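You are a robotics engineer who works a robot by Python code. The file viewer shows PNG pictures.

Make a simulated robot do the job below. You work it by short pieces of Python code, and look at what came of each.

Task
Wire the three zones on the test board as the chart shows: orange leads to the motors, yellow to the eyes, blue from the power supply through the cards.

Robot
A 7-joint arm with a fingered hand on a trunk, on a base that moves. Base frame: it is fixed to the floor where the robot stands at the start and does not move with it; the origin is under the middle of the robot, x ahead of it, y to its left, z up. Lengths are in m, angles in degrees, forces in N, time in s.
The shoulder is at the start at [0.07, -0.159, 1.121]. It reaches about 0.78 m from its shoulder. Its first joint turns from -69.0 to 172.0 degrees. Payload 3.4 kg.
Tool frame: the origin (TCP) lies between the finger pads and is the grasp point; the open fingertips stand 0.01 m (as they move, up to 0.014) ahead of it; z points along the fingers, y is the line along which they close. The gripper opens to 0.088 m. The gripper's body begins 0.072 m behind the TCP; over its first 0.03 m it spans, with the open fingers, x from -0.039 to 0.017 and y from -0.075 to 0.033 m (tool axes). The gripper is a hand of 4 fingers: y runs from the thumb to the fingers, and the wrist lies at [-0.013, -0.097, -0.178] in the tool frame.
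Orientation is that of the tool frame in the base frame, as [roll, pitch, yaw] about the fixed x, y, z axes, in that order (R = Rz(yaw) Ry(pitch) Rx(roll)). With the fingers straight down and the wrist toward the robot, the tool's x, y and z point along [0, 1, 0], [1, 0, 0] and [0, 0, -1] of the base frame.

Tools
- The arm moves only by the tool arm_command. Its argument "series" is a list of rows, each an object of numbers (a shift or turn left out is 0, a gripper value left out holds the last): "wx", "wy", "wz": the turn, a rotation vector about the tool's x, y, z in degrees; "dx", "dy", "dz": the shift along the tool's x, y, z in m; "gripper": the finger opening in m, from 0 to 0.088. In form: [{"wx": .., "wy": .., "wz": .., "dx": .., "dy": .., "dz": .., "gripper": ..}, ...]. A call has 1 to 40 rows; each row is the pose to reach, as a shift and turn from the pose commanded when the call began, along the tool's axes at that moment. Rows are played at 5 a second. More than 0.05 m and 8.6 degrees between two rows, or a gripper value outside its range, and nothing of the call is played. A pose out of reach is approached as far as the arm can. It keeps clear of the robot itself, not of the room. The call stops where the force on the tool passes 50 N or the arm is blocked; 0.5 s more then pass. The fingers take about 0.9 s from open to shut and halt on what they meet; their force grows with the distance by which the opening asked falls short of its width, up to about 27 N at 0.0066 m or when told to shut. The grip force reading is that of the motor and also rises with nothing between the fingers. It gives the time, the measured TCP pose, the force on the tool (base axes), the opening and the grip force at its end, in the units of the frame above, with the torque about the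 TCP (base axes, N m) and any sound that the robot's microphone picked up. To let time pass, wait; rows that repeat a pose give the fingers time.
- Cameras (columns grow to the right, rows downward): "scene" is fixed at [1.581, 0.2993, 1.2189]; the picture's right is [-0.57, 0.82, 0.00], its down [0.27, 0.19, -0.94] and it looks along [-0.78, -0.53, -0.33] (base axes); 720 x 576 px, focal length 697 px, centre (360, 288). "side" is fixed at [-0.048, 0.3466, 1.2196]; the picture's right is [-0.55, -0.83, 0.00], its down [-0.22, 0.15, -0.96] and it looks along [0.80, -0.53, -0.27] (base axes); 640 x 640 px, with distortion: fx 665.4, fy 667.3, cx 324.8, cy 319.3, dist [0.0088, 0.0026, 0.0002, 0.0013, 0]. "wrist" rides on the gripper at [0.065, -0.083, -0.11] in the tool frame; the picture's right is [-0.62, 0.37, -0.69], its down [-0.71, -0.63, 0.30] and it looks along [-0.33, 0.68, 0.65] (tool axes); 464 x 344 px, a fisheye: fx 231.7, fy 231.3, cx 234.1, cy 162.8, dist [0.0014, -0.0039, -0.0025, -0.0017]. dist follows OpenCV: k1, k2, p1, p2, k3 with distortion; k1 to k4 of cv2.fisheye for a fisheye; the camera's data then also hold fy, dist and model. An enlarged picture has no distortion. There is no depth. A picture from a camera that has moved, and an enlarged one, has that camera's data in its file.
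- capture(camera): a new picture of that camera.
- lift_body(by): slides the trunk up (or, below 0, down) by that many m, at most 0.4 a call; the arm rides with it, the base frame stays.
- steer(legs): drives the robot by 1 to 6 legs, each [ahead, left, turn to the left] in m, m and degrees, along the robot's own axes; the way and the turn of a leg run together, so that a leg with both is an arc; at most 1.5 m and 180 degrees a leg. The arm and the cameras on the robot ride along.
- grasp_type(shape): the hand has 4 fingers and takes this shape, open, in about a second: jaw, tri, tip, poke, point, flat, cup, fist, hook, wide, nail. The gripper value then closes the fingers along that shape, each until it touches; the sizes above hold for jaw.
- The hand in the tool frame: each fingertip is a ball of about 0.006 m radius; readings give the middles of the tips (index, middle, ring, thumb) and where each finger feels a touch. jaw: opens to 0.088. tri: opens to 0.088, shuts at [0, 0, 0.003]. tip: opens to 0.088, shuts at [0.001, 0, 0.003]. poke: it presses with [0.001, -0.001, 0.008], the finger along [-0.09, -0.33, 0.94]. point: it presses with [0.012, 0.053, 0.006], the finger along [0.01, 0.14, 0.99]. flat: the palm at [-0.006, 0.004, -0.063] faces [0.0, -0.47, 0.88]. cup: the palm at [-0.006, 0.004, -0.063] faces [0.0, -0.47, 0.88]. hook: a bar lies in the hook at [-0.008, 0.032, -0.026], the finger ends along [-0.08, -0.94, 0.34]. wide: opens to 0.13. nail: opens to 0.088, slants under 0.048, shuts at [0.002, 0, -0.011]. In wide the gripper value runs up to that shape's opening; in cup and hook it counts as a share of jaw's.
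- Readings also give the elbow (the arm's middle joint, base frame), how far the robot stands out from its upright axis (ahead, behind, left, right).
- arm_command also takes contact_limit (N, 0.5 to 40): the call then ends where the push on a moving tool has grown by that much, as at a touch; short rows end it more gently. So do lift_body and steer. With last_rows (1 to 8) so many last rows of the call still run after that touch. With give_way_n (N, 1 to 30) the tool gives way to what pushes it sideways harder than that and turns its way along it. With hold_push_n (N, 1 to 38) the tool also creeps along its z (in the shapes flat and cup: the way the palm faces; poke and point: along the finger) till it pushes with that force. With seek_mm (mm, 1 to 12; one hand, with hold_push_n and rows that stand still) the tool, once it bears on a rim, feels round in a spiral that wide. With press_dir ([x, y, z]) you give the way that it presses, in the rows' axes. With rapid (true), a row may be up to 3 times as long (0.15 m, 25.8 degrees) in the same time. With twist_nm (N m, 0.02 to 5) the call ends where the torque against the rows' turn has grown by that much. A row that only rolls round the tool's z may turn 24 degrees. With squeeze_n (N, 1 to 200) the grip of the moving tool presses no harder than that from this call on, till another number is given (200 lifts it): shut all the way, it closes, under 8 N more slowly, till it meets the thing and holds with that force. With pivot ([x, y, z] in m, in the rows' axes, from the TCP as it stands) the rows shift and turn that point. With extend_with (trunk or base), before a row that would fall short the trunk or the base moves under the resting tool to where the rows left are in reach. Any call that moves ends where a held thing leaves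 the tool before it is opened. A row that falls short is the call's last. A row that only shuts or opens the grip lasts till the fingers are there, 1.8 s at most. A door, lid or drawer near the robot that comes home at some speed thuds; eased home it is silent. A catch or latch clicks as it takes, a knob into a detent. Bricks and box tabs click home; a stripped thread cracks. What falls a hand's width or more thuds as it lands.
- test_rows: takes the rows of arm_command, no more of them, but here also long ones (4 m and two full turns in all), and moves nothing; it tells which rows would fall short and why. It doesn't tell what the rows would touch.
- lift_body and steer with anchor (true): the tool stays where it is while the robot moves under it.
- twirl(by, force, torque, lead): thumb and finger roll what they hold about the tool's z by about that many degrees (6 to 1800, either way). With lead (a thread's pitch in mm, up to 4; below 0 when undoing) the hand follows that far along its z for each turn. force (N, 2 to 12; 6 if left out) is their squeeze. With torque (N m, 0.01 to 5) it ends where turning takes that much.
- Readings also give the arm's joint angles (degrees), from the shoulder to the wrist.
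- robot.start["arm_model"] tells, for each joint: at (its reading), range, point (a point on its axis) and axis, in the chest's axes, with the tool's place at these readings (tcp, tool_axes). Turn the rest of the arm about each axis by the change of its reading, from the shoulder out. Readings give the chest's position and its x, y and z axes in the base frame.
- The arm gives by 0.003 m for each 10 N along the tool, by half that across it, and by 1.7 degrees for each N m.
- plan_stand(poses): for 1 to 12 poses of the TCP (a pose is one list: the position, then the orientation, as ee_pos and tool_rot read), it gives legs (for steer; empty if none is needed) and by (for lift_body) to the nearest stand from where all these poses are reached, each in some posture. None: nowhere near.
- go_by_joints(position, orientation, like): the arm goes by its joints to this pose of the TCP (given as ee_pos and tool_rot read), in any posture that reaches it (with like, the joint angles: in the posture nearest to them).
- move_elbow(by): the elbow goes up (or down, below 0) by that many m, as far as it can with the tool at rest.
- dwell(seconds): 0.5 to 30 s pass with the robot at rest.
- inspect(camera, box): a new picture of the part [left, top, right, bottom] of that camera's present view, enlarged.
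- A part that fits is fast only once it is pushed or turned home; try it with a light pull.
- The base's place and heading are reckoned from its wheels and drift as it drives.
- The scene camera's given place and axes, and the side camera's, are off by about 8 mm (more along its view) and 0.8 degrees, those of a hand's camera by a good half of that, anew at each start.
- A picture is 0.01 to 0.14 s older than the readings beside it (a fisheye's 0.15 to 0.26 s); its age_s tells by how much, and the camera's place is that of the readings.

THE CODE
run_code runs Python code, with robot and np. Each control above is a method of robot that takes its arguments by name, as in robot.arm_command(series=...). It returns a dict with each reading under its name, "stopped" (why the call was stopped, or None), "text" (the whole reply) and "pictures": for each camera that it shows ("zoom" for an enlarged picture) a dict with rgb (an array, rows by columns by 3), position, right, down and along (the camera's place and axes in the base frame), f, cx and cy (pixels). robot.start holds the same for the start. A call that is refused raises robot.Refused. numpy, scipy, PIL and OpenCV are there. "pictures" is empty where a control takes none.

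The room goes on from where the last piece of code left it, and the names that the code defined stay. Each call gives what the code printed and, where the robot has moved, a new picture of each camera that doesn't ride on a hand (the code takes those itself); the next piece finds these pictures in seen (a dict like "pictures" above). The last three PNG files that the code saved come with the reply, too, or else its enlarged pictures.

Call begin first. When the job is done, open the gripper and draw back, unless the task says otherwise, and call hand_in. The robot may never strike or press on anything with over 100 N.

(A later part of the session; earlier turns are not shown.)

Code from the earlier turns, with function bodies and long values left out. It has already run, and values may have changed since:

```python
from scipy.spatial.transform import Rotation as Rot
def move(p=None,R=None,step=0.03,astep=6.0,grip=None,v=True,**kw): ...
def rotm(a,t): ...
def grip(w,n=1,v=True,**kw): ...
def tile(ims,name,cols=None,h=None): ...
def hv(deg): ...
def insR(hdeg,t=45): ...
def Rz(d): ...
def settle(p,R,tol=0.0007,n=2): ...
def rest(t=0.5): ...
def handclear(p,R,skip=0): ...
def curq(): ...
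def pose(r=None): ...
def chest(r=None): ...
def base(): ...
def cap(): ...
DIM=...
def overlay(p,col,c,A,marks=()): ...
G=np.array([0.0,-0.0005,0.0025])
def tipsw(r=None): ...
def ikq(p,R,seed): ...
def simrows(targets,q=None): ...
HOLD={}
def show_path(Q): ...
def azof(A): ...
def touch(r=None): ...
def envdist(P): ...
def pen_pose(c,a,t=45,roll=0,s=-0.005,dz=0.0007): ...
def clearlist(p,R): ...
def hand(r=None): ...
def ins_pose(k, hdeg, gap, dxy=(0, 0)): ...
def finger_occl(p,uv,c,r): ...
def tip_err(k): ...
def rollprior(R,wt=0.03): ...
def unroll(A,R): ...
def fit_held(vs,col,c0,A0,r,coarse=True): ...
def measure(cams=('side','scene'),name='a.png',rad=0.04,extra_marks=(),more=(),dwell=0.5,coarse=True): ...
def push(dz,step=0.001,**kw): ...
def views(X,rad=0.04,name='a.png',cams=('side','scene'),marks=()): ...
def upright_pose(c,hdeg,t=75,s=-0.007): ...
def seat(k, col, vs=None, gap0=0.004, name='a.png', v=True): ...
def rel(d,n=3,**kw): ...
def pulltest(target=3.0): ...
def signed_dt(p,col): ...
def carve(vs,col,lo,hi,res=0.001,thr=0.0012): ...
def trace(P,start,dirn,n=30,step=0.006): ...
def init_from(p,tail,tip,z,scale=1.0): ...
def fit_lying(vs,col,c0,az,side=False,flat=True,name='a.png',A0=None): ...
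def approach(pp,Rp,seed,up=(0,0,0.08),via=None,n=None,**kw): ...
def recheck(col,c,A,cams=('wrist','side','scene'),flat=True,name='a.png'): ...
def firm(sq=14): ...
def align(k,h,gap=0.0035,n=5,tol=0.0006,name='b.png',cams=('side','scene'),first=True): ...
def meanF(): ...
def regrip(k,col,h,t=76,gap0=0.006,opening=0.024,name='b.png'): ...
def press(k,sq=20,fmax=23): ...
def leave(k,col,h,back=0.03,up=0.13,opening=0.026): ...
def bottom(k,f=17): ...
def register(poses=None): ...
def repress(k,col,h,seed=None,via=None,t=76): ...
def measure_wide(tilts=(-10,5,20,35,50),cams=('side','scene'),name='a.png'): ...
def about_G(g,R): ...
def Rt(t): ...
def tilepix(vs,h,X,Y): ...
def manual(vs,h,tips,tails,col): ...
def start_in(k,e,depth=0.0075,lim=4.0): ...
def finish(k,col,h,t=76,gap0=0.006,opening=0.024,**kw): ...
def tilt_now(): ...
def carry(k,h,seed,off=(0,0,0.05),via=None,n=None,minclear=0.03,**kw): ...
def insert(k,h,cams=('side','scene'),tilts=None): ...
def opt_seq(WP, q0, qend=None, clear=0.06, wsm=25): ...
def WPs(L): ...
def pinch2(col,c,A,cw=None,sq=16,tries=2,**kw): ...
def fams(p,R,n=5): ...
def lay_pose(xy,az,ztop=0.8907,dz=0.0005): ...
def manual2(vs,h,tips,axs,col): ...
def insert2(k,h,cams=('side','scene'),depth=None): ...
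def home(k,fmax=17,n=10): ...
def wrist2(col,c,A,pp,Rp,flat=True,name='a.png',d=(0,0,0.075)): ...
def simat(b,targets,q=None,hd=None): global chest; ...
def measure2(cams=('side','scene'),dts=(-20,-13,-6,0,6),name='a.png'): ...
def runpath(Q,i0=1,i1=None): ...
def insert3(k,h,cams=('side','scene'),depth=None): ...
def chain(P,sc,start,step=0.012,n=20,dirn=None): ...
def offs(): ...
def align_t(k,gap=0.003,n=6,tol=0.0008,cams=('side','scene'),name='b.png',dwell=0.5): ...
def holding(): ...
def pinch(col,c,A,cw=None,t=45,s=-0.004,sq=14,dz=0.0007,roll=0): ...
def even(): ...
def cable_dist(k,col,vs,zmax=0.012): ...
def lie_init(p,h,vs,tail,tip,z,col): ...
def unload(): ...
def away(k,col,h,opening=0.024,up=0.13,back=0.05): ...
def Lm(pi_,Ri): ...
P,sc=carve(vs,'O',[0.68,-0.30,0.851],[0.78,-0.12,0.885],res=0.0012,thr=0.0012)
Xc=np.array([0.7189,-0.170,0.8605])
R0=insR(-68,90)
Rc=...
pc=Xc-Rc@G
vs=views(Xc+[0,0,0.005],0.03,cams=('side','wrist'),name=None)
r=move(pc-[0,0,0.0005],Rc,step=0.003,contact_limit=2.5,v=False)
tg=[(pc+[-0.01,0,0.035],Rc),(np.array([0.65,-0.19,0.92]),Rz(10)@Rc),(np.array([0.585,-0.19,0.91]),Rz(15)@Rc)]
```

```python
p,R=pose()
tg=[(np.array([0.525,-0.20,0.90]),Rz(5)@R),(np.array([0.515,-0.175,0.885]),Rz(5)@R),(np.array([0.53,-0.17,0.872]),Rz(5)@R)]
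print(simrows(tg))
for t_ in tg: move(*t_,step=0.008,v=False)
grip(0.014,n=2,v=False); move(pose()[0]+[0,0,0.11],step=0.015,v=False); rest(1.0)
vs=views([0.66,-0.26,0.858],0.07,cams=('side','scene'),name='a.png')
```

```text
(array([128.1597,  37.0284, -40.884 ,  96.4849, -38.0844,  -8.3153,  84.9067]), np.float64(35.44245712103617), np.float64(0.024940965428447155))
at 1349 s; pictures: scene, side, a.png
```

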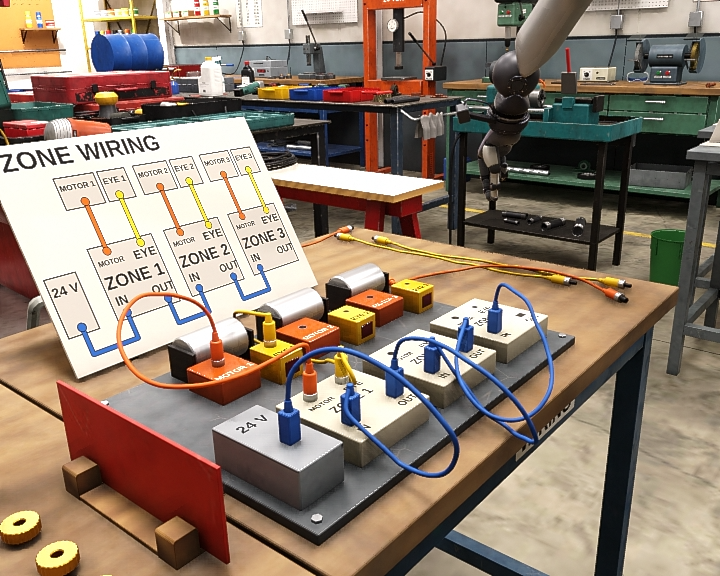

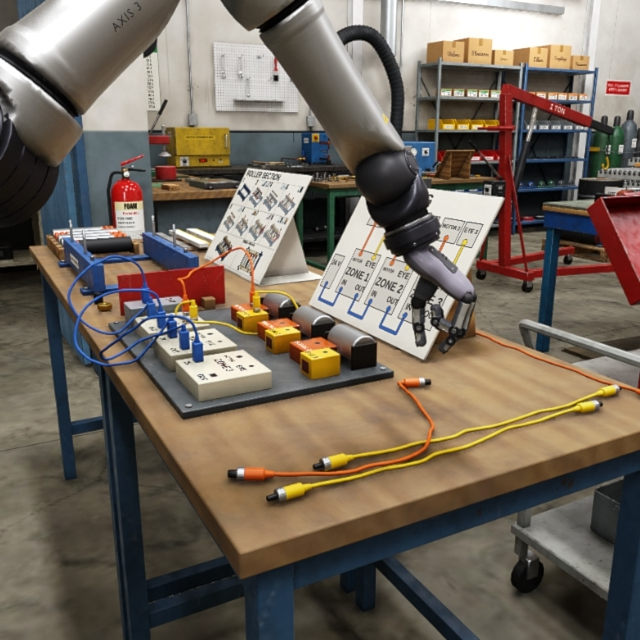

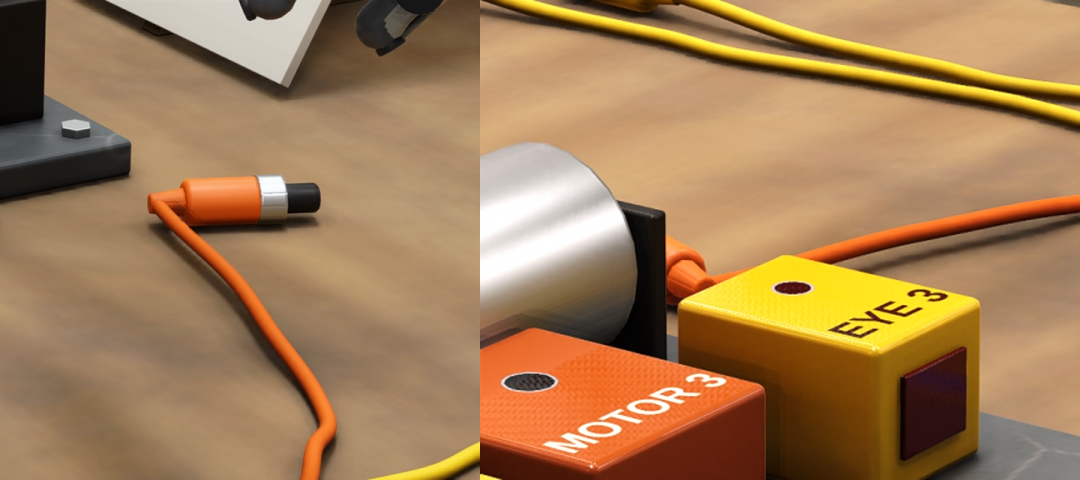

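```python
import inspect as _i
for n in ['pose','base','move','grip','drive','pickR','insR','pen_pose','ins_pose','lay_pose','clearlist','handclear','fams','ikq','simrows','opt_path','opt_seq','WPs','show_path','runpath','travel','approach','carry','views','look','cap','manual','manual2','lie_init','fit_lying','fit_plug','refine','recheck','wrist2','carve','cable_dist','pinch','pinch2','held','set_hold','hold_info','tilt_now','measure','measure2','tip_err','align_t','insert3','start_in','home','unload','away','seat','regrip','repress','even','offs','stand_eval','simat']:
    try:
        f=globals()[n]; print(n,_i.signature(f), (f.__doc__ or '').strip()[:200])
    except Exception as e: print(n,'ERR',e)
print(pose()); print(base())
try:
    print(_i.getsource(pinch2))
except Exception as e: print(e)
```

```text
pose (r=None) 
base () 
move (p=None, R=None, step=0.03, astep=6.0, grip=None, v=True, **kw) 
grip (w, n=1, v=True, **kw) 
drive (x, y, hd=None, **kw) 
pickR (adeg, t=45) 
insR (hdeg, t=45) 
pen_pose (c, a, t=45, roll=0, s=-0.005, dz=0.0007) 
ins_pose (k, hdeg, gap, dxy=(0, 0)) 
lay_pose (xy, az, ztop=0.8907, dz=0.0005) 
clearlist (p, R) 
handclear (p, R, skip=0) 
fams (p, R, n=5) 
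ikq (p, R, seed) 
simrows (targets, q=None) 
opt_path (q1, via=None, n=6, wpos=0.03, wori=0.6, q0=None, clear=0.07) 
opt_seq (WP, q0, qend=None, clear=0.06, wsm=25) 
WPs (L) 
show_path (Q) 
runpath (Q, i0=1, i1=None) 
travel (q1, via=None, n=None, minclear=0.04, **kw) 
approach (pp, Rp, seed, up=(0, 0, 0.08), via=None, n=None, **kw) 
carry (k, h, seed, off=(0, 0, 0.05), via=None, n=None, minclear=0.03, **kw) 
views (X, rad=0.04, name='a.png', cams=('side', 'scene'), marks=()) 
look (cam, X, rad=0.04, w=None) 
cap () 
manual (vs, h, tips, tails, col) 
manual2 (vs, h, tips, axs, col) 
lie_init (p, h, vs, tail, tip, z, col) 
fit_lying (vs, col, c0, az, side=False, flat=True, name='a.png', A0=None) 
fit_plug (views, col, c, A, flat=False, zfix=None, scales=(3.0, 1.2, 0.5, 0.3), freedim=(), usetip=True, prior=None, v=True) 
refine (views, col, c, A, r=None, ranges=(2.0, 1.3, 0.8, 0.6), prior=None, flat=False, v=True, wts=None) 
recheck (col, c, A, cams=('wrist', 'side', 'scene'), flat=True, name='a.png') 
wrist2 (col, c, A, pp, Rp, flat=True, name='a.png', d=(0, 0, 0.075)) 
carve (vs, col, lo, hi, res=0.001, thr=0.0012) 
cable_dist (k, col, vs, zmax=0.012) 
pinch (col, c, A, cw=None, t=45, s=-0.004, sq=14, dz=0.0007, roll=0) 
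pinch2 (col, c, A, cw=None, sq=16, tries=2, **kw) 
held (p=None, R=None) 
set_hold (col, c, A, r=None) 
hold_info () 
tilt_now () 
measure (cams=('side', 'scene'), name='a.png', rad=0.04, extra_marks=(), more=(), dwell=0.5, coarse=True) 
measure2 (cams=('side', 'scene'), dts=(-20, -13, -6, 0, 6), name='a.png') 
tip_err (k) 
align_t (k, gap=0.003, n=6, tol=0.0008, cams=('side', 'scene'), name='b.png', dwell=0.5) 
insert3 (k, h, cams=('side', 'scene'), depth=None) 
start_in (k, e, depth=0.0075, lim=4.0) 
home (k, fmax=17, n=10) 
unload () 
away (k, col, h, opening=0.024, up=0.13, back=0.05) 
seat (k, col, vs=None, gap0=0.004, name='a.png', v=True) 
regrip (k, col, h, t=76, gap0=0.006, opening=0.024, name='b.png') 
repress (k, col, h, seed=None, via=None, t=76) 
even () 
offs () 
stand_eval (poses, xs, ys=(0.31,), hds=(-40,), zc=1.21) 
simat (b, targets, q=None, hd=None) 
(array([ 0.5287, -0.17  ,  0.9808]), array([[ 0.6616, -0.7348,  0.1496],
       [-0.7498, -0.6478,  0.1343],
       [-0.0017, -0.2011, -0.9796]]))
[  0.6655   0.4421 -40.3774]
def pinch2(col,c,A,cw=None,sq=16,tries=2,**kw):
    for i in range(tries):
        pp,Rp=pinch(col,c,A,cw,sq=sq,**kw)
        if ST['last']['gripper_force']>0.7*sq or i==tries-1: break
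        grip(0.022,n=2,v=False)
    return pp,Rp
at 1349 s; pictures: none, as the robot has not moved
```

```python
print(DIM)
c0=np.array([0.67,-0.28,0.858])
vs=views(c0,0.09,cams=('side','scene','wrist'),name='a.png')
```

```text
{'B': {'L': 0.0144, 'w': 0.007, 'h': 0.0069, 'tl': 0.0134, 'tw': 0.0057, 'th': 0.004, 'rl': 0.01}, 'O': {'L': 0.015, 'r': 0.007, 'ring': 0.008, 'tl': 0.0105, 'tr': 0.0044, 'rl': 0.01}, 'Y': {'L': 0.015, 'r': 0.007, 'ring': 0.008, 'tl': 0.0105, 'tr': 0.003, 'rl': 0.01}}
at 1349 s; pictures: a.png
```

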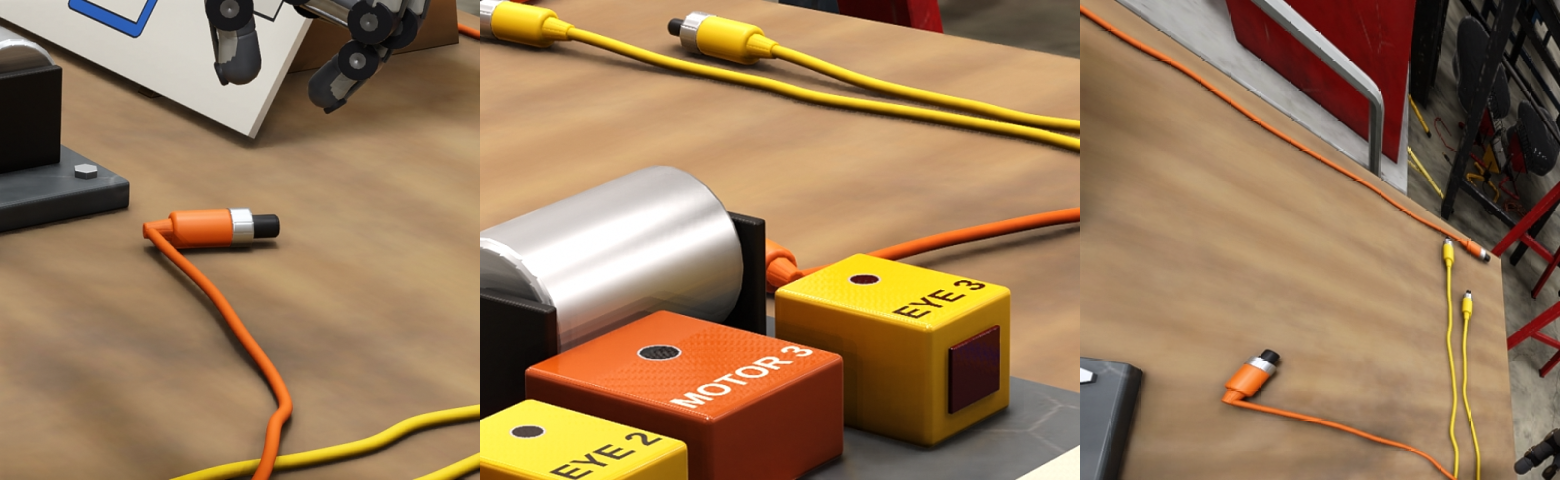

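```python
c,az=lie_init(None,480,vs,(145,230),(280,225),0.8578,'O'); print(c,az)
c_,az_=lie_init(None,480,vs,(1228,399),(1275,352),0.8578,'O'); print(c_,az_)
vv=views(c,0.04,cams=('side','wrist'),name=None)
c,A=fit_lying(vv,'O',(c+c_)/2,az); print(c,azof(A))
for t in (35,40,45,48):
    pp,Rp=pen_pose(c,A[:,0],t,s=-0.004,dz=-0.0002); print(t,clearlist(pp,Rp))
pp,Rp=pen_pose(c,A[:,0],45,s=-0.004,dz=-0.0002)
F=fams(pp,Rp)
```

```text
len 0.05143114369605711
[ 0.6859 -0.2801  0.8578] -117.0155951475437
len 0.04874766367747906
[ 0.6821 -0.2815  0.8578] -118.55034110680873
refine c [ 0.6825 -0.2792  0.8589] a [-0.4576 -0.8892  0.    ] az -117.2 baz -27.2 ['90/113', '204/248']
[ 0.6825 -0.2792  0.8589] -117.23253244001027
35 [  2.   2.  14.  22.  24.  13.  25.  38.  33.  46.  34.  46.  39.  37.  74. 113.  45.  73.]
40 [  2.   2.  13.  19.  21.  12.  23.  35.  31.  45.  33.  46.  36.  33.  68. 105.  34.  64.]
45 [ 2.  2. 11. 16. 20. 11. 20. 31. 30. 43. 31. 45. 33. 29. 62. 95. 22. 54.]
48 [ 2.  2. 10. 14. 19. 11. 19. 28. 29. 41. 31. 44. 31. 26. 58. 88. 14. 48.]
    57 [112, 74, 20, 86, -4, 28, -109]
    54 [116, 47, -12, 86, -19, 34, -60]
    24 [82, 2, -59, 86, -14, 52, 16]
at 1349 s; pictures: a.png
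```

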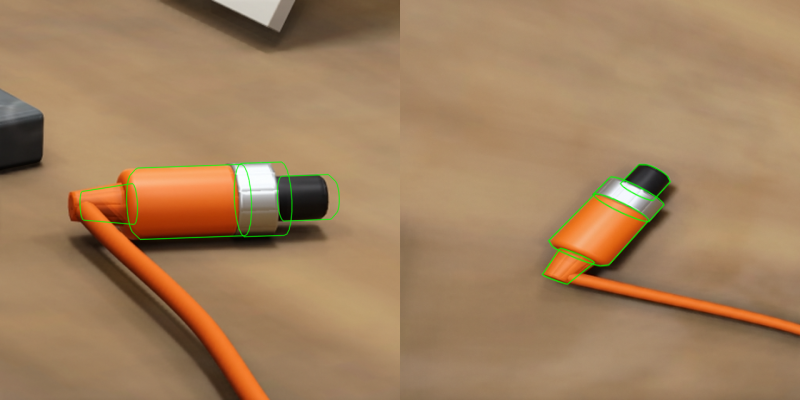

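```python
def nomhold(col,t=45):
    t_=np.radians(t); a=np.array([-np.cos(t_),0,np.sin(t_)]); b=np.array([0,1.,0])
    HOLD.update(col=col,c=G+a*0.004,A=np.array([a,b,np.cross(a,b)]).T)
nomhold('O')
for h in (15,30,45,60):
    pi_,Ri=ins_pose('2M',h,-0.0105); print(h,handclear(pi_,Ri,2)); fams(pi_,Ri,3)
HOLD.clear()
print(curq(), chest()[0])
```

```text
15 (np.float64(0.02198143944051712), 11)
    42 [115, 39, 15, 101, -19, 31, 29]
    42 [95, 59, 50, 101, 4, 27, -20]
    40 [118, 17, -3, 101, -28, 39, 62]
30 (np.float64(0.022395653002890266), 5)
    51 [116, 29, 2, 93, -61, 32, 71]
    51 [93, 61, 53, 93, 2, 7, -29]
    51 [101, 57, 41, 93, -33, 8, 13]
45 (np.float64(0.022395653002890266), 5)
    62 [97, 55, 46, 81, 18, -15, -49]
    62 [87, 59, 62, 81, -14, -15, -23]
    53 [112, 31, 4, 81, -96, 36, 94]
60 (np.float64(0.022395653002890266), 5)
    63 [76, 54, 78, 66, -22, -37, -28]
    63 [94, 48, 43, 66, 15, -37, -49]
    60 [103, 38, 20, 66, 45, -42, -64]
[152.2  31.4 -49.1 102.7 -40.1 -22.1  78. ] [0.6634 0.4436 1.2013]
at 1349 s; pictures: none, as the robot has not moved
```

```python
grip(0.022,n=2,v=False)
pp,Rp=pen_pose(c,A[:,0],45,s=-0.004,dz=-0.0002)
approach(pp,Rp,[116,47,-12,86,-19,34,-60],up=(0,0,0.07))
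move(pp+[0,0,0.025],Rp,step=0.015,v=False)
c,A,cw=recheck('O',c,A,cams=('wrist','side'))
print(c,cw,azof(A))
```

```text
target [115.  45. -13.  86. -19.  34. -56.] margin 38
path cost 4.9 clear 0.045 self 0.155
t=1355.5 pos [0.6863, -0.2716, 0.927] rot [-179.8, 45.0, 63.4] F [-0.6, -0.1, 0.4] T [0.0, 0.02, 0.02] w 0.0199 gf 0.0 stop None
  q [130.5, 39.5, -24.1, 95.3, -20.8, 30.7, -53.1]
refine c [ 0.685  -0.2782  0.8582] a [-0.453  -0.8915  0.    ] az -116.9 baz -26.9 ['124/149', '155/190']
moved mm [ 2.5  1.  -0.7] wrist offset [-0.1 -0.3 -0.2]
[ 0.685  -0.2782  0.8582] [ 0.6849 -0.2785  0.8581] -116.93370813385553
at 1357 s; pictures: scene, side, a.png
```

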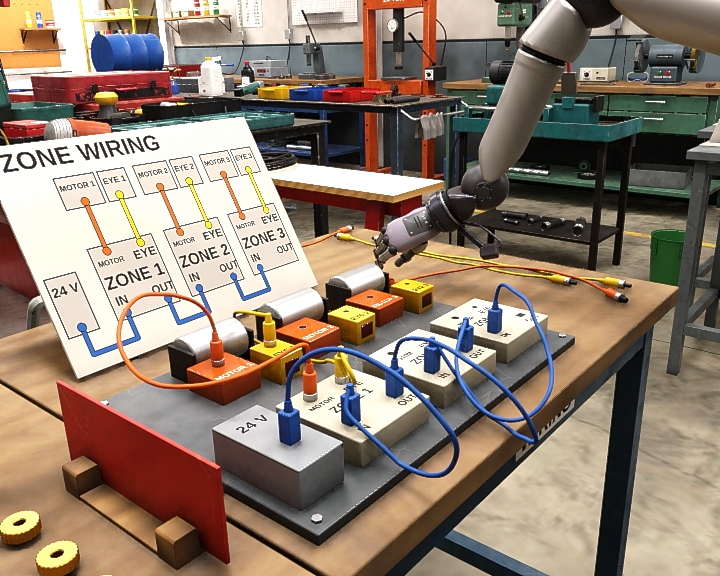

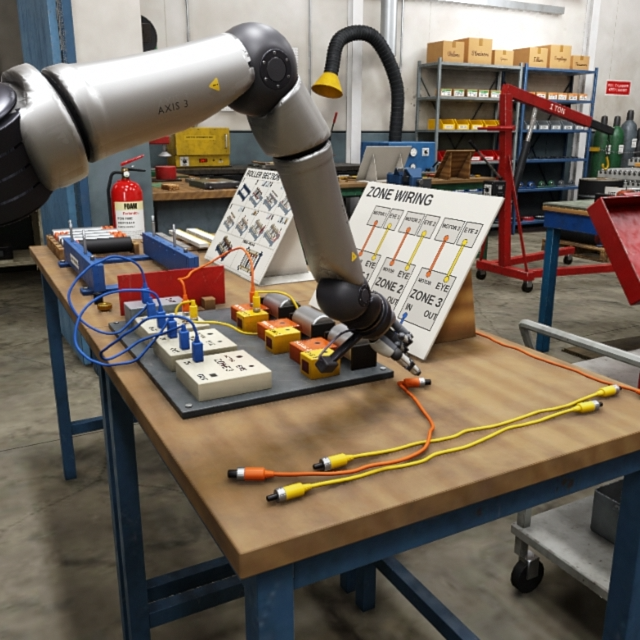

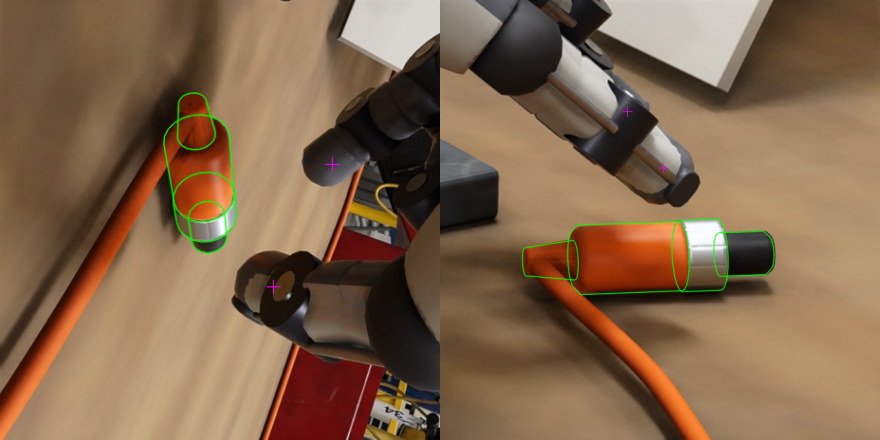

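```python
pp,Rp=pinch2('O',c,A,cw,t=45,s=-0.004,sq=16,dz=-0.0002)
print(even())
move(pp+[0,0,0.012],Rp,step=0.004,v=False); hand()
move(pp+[0,0.01,0.05],Rp,step=0.012,v=False); hand()
if holding(): c,A=measure2(cams=('side','wrist')); print(offs())
```

```text
at pinch: err mm [ 1.3 -0.4  0.1] F [-0.5, 0.5, 0.4] None []
z 0.8597 F [-0.17, 0.14, -0.42] gf 0.1 tips [[0.1, 15.6, 3.0], [0.3, -18.2, 2.7]] 
   err mm [ 1.3 -0.3  0.1] []
   w 0.0091 gf 16.2 idx [-0.8 11.1  2.8] thb [ -0.2 -10.2   2. ] ['touch: [[-0.0002, 0.0074, 0.0032], -, -, [0.0006, -0.0061, 0.0019]]']
in hand c [-4.1 -0.8  5.6] tilt 45.2 skew 0.2 b [ 0.004  1.    -0.001]
True
   w 0.0091 gf 16.2 idx [-0.8 11.1  2.8] thb [ -0.2 -10.2   2. ] ['touch: [[-0.0006, 0.0073, 0.003], -, -, [-0.0003, -0.0057, 0.0021]]']
   w 0.0091 gf 16.4 idx [-0.8 11.1  2.8] thb [ -0.2 -10.2   2. ] ['touch: [[-0.0001, 0.0077, 0.0035], -, -, [-0.0006, -0.0053, 0.002]]']
[52, 97, 100, 78, 154, 88, 159, 72, 153]
refine c [ 0.6803 -0.2634  0.9118] a [-0.4784 -0.8779 -0.0211] az -118.6 baz -28.6 ['120/135', '43/45']
in hand c [-2.  -6.4  2.4] tilt 46.0 skew -2.0 b [-0.028  0.999  0.022]
   w 0.0091 gf 15.3 idx [-0.8 11.1  2.8] thb [ -0.2 -10.2   2. ] ['touch: [[0.0002, 0.0072, 0.003], -, -, [0.0001, -0.0055, 0.0021]]']
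-1.5
at 1366 s; pictures: scene, side, a.png
```

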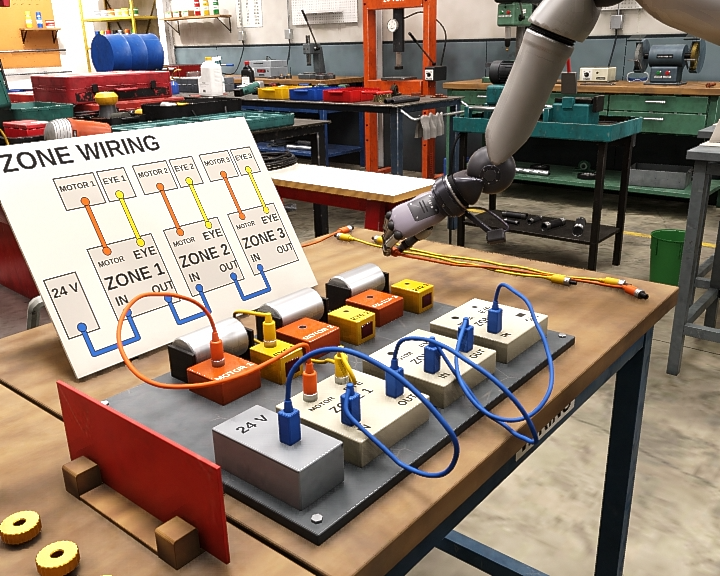

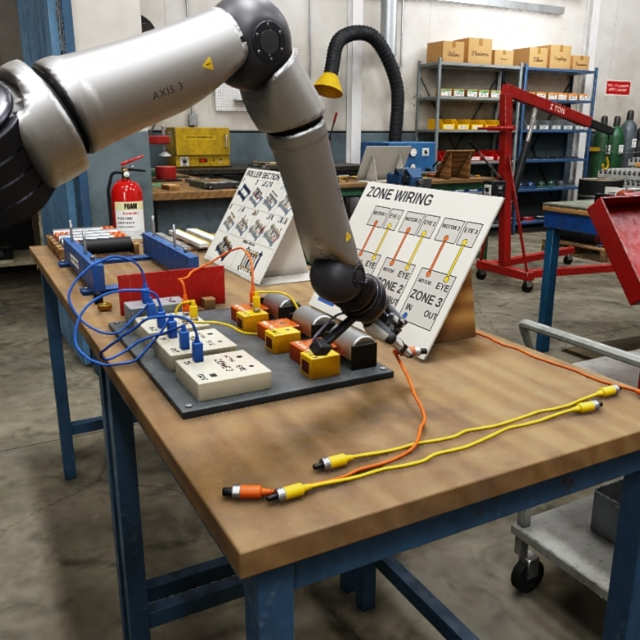

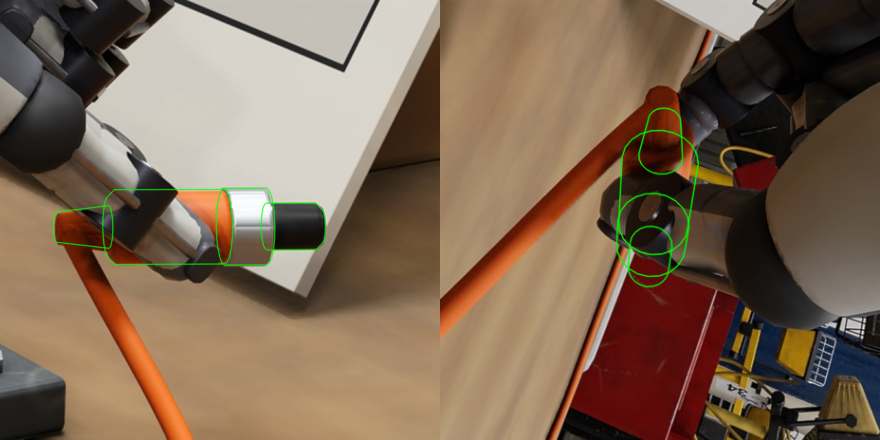

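```python
HOLD['c'][1]=0.0
a=HOLD['A'][:,0].copy(); a[1]=0; a/=np.linalg.norm(a); b=np.array([0,1.,0]); HOLD['A']=np.array([a,b,np.cross(a,b)]).T
p0,R0=pose()
pi_,Ri=ins_pose('2M',45,0.0)
qi=ikq(pi_,Ri,[97,55,46,81,18,-15,-49]); qe,mm,cl=simrows([(pi_+[0,0,0.05],Ri)],qi); print(qi.round(0),qe.round(0),mm)
from scipy.spatial.transform import Slerp
def slerp(R0,R1,f): return R0@Rot.from_rotvec(Rot.from_matrix(R0.T@R1).as_rotvec()*f).as_matrix()
WP=WPs([((0.69,-0.21,0.99),0.01,slerp(R0,Ri,0.1),8),((0.75,-0.15,1.03),0.015,slerp(R0,Ri,0.35),10),((0.83,-0.11,1.04),0.015,slerp(R0,Ri,0.6),10),((0.91,-0.09,1.02),0.012,slerp(R0,Ri,0.85),8),(pi_+[0,0,0.055],0.002,Ri,1)])
Q,cost=opt_seq(WP,curq(),qe); show_path(Q)
```

```text
[100.  55.  43.  83.  17. -14. -46.] [115.  54.  32.  88.  15. -14. -38.] 55.466332982227414
seq cost 5.2 clear 0.031 self 0.117
[128.  40. -23.  97. -20.  33. -55.] [ 0.688 -0.261  0.911] a [-0.45 -0.89 -0.02] y [ 0.89 -0.45 -0.01] elbow [0.63 0.02 1.31]
[151.  31. -31. 112.  -7.  21. -57.] [ 0.691 -0.211  0.99 ] a [-0.56 -0.81 -0.18] y [ 0.82 -0.57 -0.02] elbow [0.61 0.07 1.39]
[159.  25. -27. 114.  12.   1. -55.] [ 0.753 -0.154  1.026] a [-0.57 -0.65 -0.5 ] y [ 0.76 -0.65 -0.04] elbow [0.62 0.11 1.42]
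[159.  31. -18. 109.  26. -14. -58.] [ 0.833 -0.112  1.037] a [-0.37 -0.46 -0.81] y [ 0.78 -0.62 -0.01] elbow [0.6  0.09 1.41]
[146.  42.  -4. 100.  39. -19. -61.] [ 0.911 -0.09   1.019] a [-0.14 -0.19 -0.97] y [ 0.75 -0.66  0.02] elbow [0.6  0.04 1.35]
[122.  45.  17.  88.  51. -20. -64.] [ 0.983 -0.082  0.975] a [-0.  0. -1.] y [ 0.71 -0.71 -0.  ] elbow [0.63 0.01 1.29]
at 1366 s; pictures: none, as the robot has not moved
```

```python
runpath(Q,1,4); hand()
```

```text
t=1369.5 pos [0.8326, -0.1094, 1.0366] rot [-179.4, -7.8, 51.7] F [-0.2, 1.0, -0.2] T [0.0, -0.03, -0.05] w 0.0091 gf 15.6 stop None
  q [158.9, 31.8, -17.7, 108.8, 22.9, -13.7, -55.4]
   w 0.0091 gf 15.6 idx [ 2.3 10.8  2.4] thb [-0.3 -9.6  2.2] ['touch: [[0.0012, 0.0086, 0.0032], -, -, [0.0001, -0.0062, 0.002]]']
at 1370 s; pictures: scene, side
```

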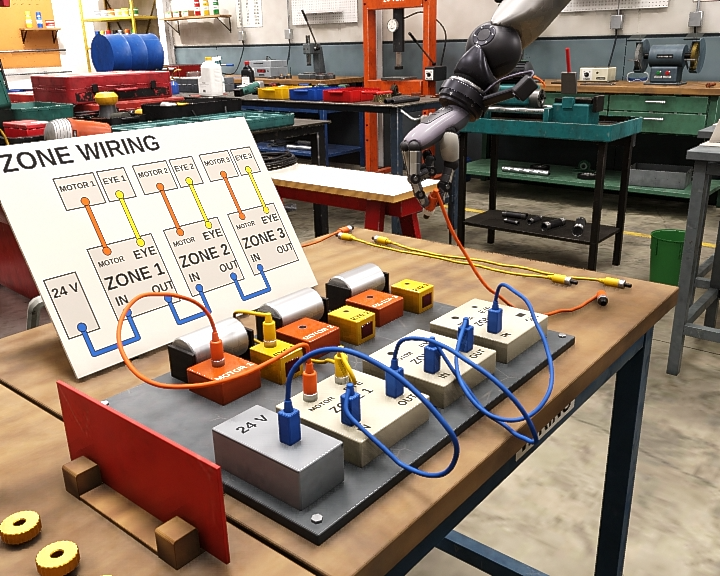

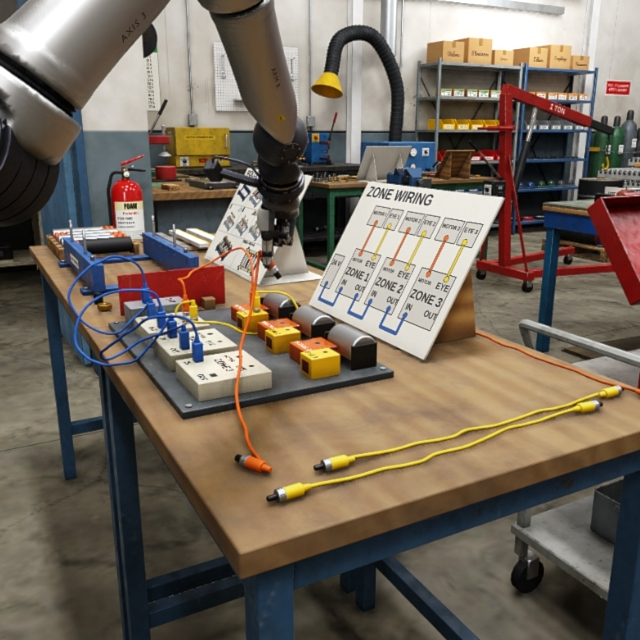

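```python
runpath(Q,4); hand()
if holding():
    c,A=measure2(); print(offs(), tilt_now()); tip_err('2M')
```

```text
t=1372.9 pos [0.9828, -0.0769, 0.9755] rot [-179.8, -43.8, 45.1] F [0.0, 0.1, -0.2] T [-0.02, 0.0, 0.01] w 0.009 gf 16.0 stop None
  q [122.2, 46.4, 18.5, 89.2, 46.6, -18.5, -61.7]
   w 0.0090 gf 16.0 idx [ 2.3 10.8  2.4] thb [-0.8 -9.4  1.7] ['touch: [[0.0009, 0.0078, 0.004], -, -, [-0.001, -0.0053, 0.0022]]']
[58, 102, 81, 105, 115, 106, 158, 107, 112, 106]
refine c [ 0.9851 -0.0821  0.9697] a [ 0.046  -0.0267 -0.9986] az -30.1 baz -44.9 ['100/118', '120/133']
in hand c [-3.4  2.2  4.8] tilt 47.0 skew 3.1 b [ 0.039  0.999 -0.037]
   w 0.0090 gf 15.8 idx [ 2.3 10.8  2.4] thb [-0.8 -9.4  1.7] ['touch: [[0.001, 0.008, 0.0029], -, -, [-0.0013, -0.0063, 0.0022]]']
-0.9 46.984866648324946
tip-socket mm [ 2.8 -2.  53.5] lean deg [ 2.6 -1.5]
at 1373 s; pictures: scene, side, a.png
```

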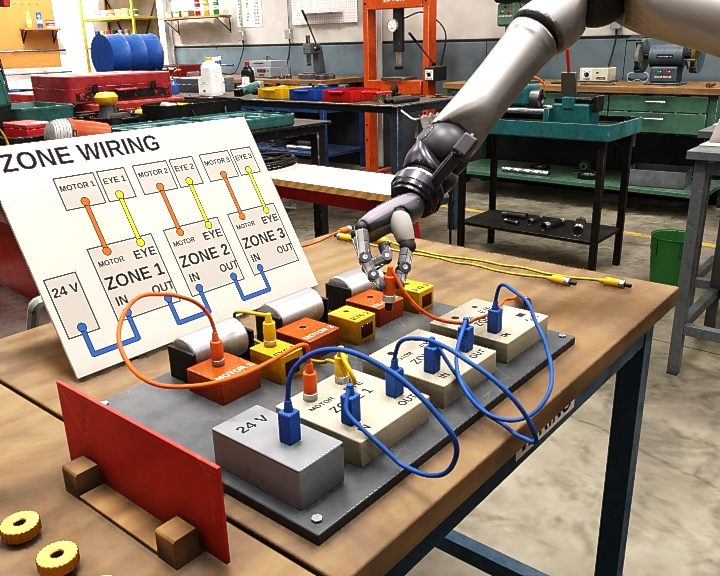

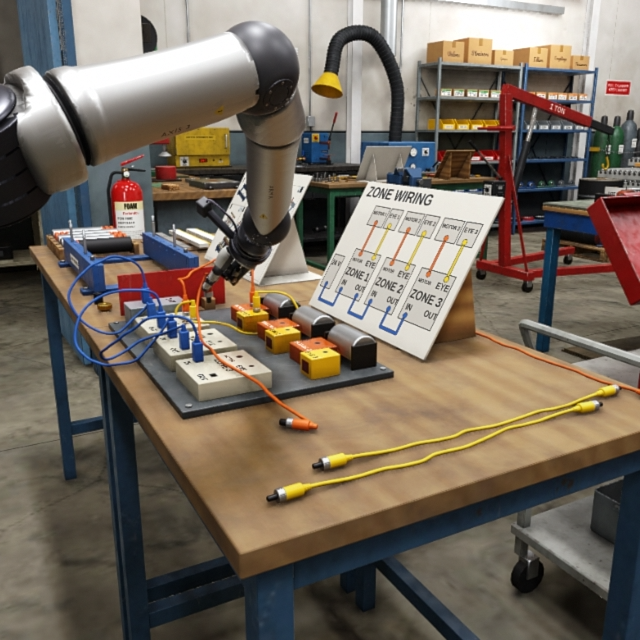

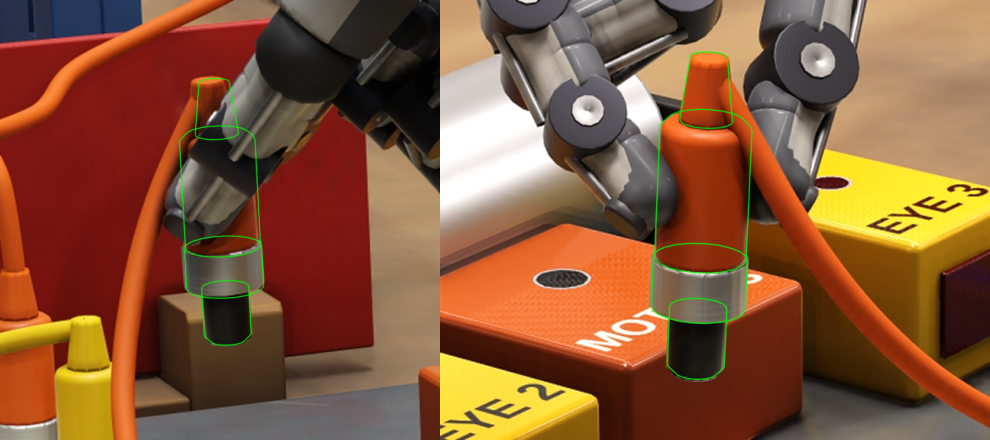

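```python
gap=insert3('2M',45); print(gap)
```

```text
hand clearance at depth (np.float64(0.024111952818531075), 5)
8 ['107/121', '102/125'] tip-socket mm [ 0.8  0.6 11.6] lean deg [-1.6 -1.4] 
8 ['106/123', '116/128'] 0.4 tip-socket mm [ 0.8 -0.7  7.6] lean deg [-2.  -1.4] 
8 ['106/125', '119/125'] 0.9 tip-socket mm [-0.6 -0.4  4.6] lean deg [-2.  -1.7] 
8 ['107/125', '108/121'] 0.8 tip-socket mm [-0.4 -0.2  3.6] lean deg [-2.  -1.7] 
in hand c [-2.6  2.9  6.2] tilt 44.3 skew 2.8 b [ 0.035  0.999 -0.034]
   w 0.0090 gf 16.2 idx [ 2.3 10.8  2.4] thb [-0.8 -9.4  1.7] ['touch: [[0.0012, 0.0087, 0.0027], -, -, [-0.0009, -0.0065, 0.0022]]']
dz -6.3 F [0.2, 0.3, 2.6] stop None
   w 0.0091 gf 16.0 idx [ 2.3 10.8  2.4] thb [-0.8 -9.4  1.7] ['touch: [[0.0003, 0.0076, 0.0024], -, -, [0.0002, -0.0064, 0.0021]]']
z 0.9187 F [-0.13, -0.11, 4.71] gf 16.3 tips [[2.3, 10.8, 2.4], [-0.8, -9.4, 1.7]] 
z 0.9173 F [0.4, 0.22, 5.21] gf 16.1 tips [[2.3, 10.8, 2.4], [-0.8, -9.4, 1.7]] 
estimated depth mm 5.4
seat 2M gap mm [0.2 0.3 5.6] lean [-2.4 -2.2] score 198
0.005636470565585805
at 1383 s; pictures: scene, side, b.png, a.png
```

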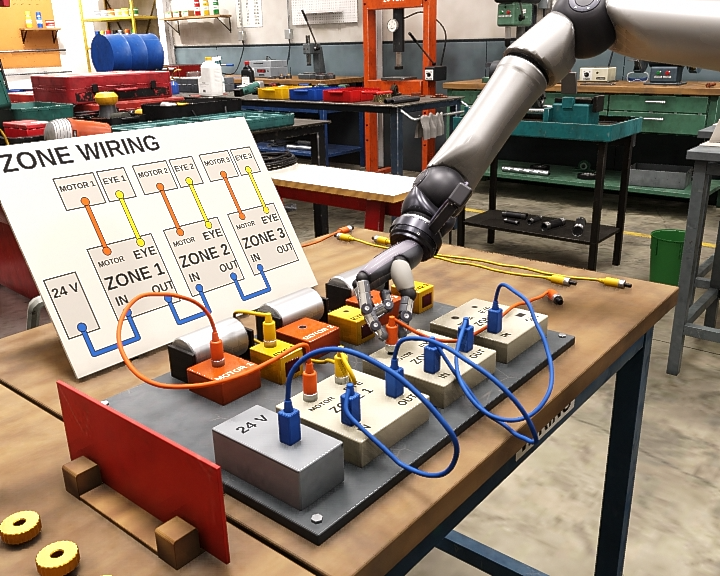

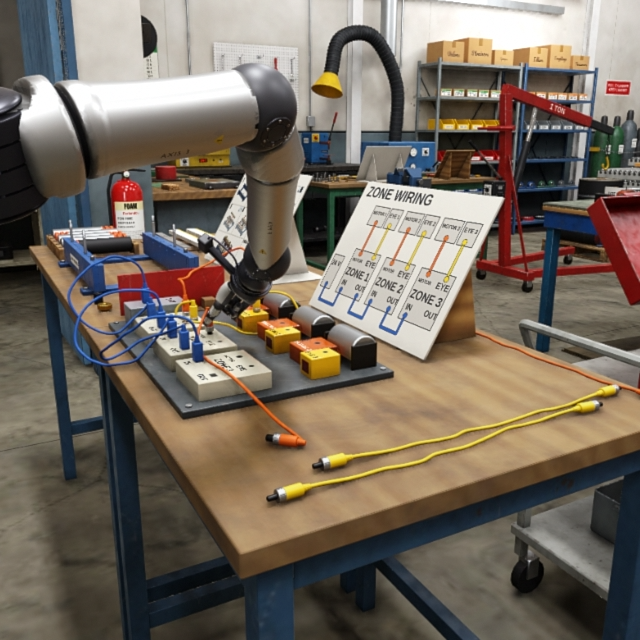

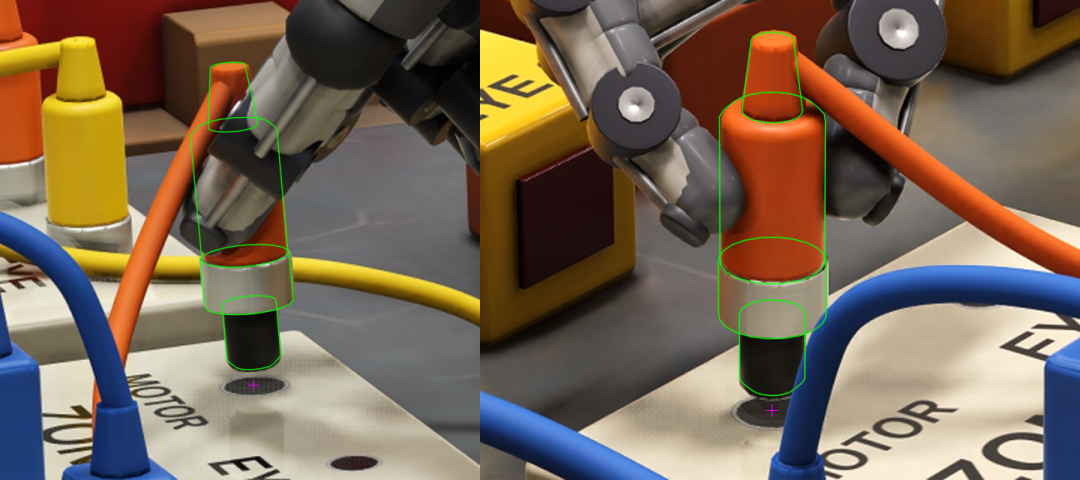

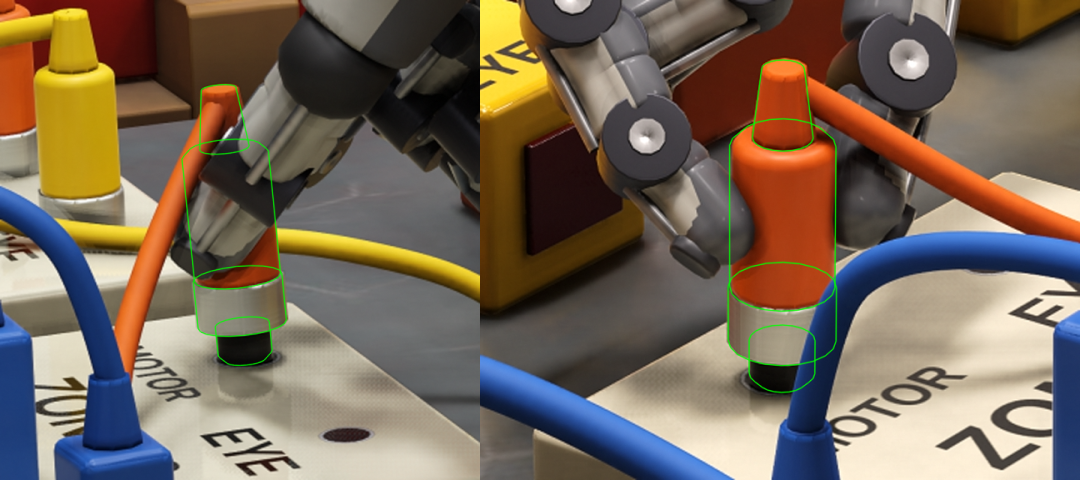

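```python
grip(0.0,n=2,squeeze_n=20,v=False)
sn=home('2M'); print(sn)
c,A,gap=seat('2M','O',gap0=0.001)
```

```text
z 0.9165 F [0.31, -0.05, 7.17] gf 19.3 tips [[0.8, 10.3, 3.1], [-0.8, -9.4, 1.7]] 
z 0.9154 F [0.52, -0.54, 8.74] gf 19.9 tips [[0.8, 10.3, 3.1], [-0.1, -9.1, 2.1]] 
z 0.9148 F [0.71, -0.72, 9.96] gf 19.9 tips [[1.0, 10.2, 3.2], [-0.1, -9.1, 2.1]] 
z 0.9138 F [0.28, -1.33, 11.86] gf 19.9 tips [[1.0, 10.2, 3.2], [0.5, -9.7, 1.5]] 
z 0.9103 F [0.35, -0.37, 9.39] gf 20.3 tips [[1.0, 10.2, 3.2], [0.5, -9.7, 1.5]] ['heard: snap']
z 0.9098 F [-0.41, -0.47, 12.54] gf 20.3 tips [[1.0, 10.2, 3.2], [1.2, -9.9, 2.2]] 
True
seat 2M gap mm [ 0.1 -0.  -0.3] lean [-1.9 -0. ] score 149
at 1391 s; pictures: scene, side, a.png
```

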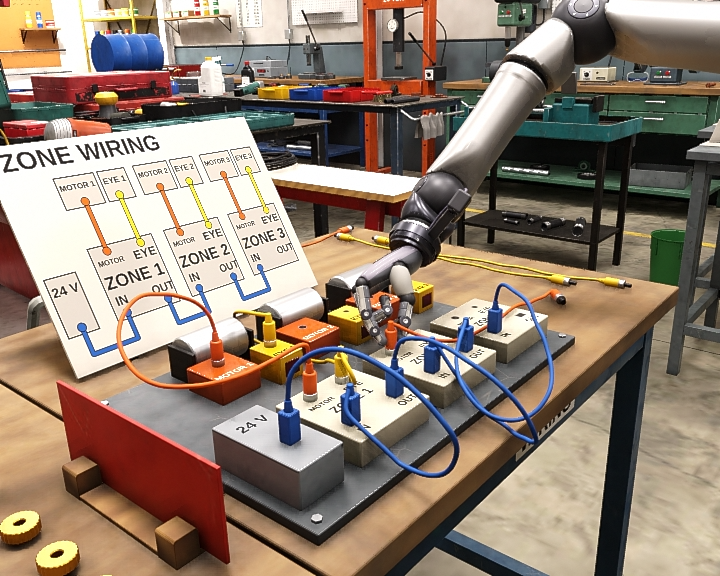

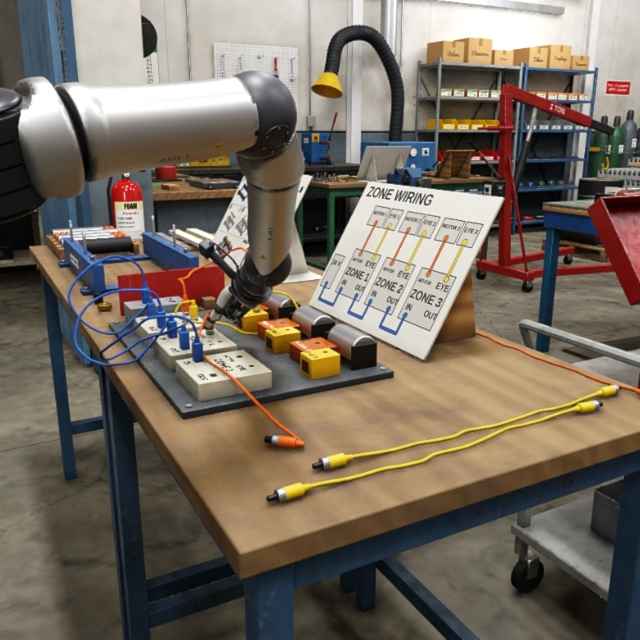

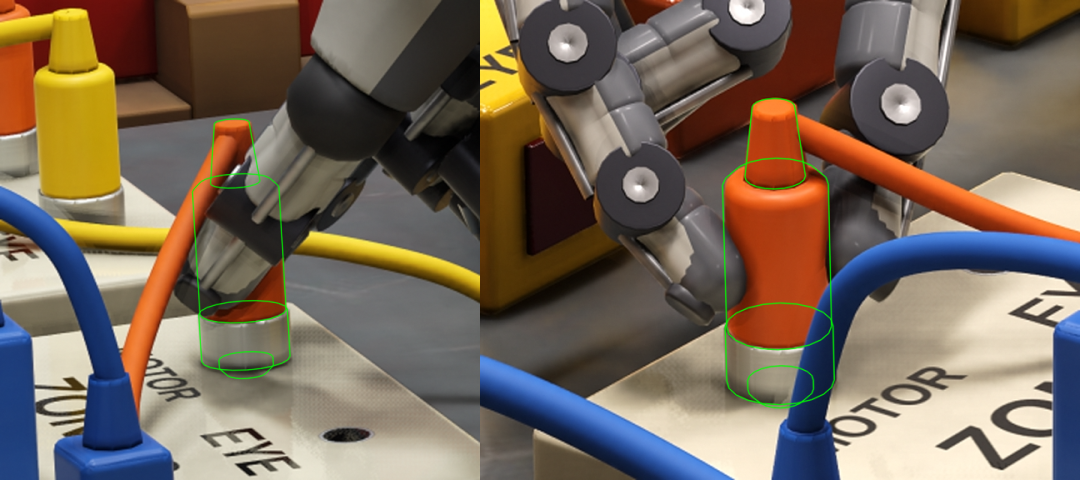

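```python
unload(); grip(0.021,n=2,v=False); p0,R0=pose()
move(p0-hv(45)*0.025+[0,0,0.006],step=0.008,v=False)
print(away('2M','O',45,opening=0.022,up=0.12,back=0.03))
vs=views([0.615,0.01,0.858],0.05,name='a.png')
```

```text
z 0.9104 F [-0.12, -2.11, 8.19] gf 20.0 tips [[1.0, 10.2, 3.2], [0.4, -8.4, 1.7]] 
z 0.9106 F [0.18, -0.03, 4.05] gf 19.8 tips [[1.0, 10.2, 3.2], [-0.2, -9.2, 1.9]] 
seat 2M gap mm [ 0.1 -0.1 -0.4] lean [-1.4 -0. ] score 235
-0.00035008533389613294
at 1399 s; pictures: scene, side, b.png, a.png
```

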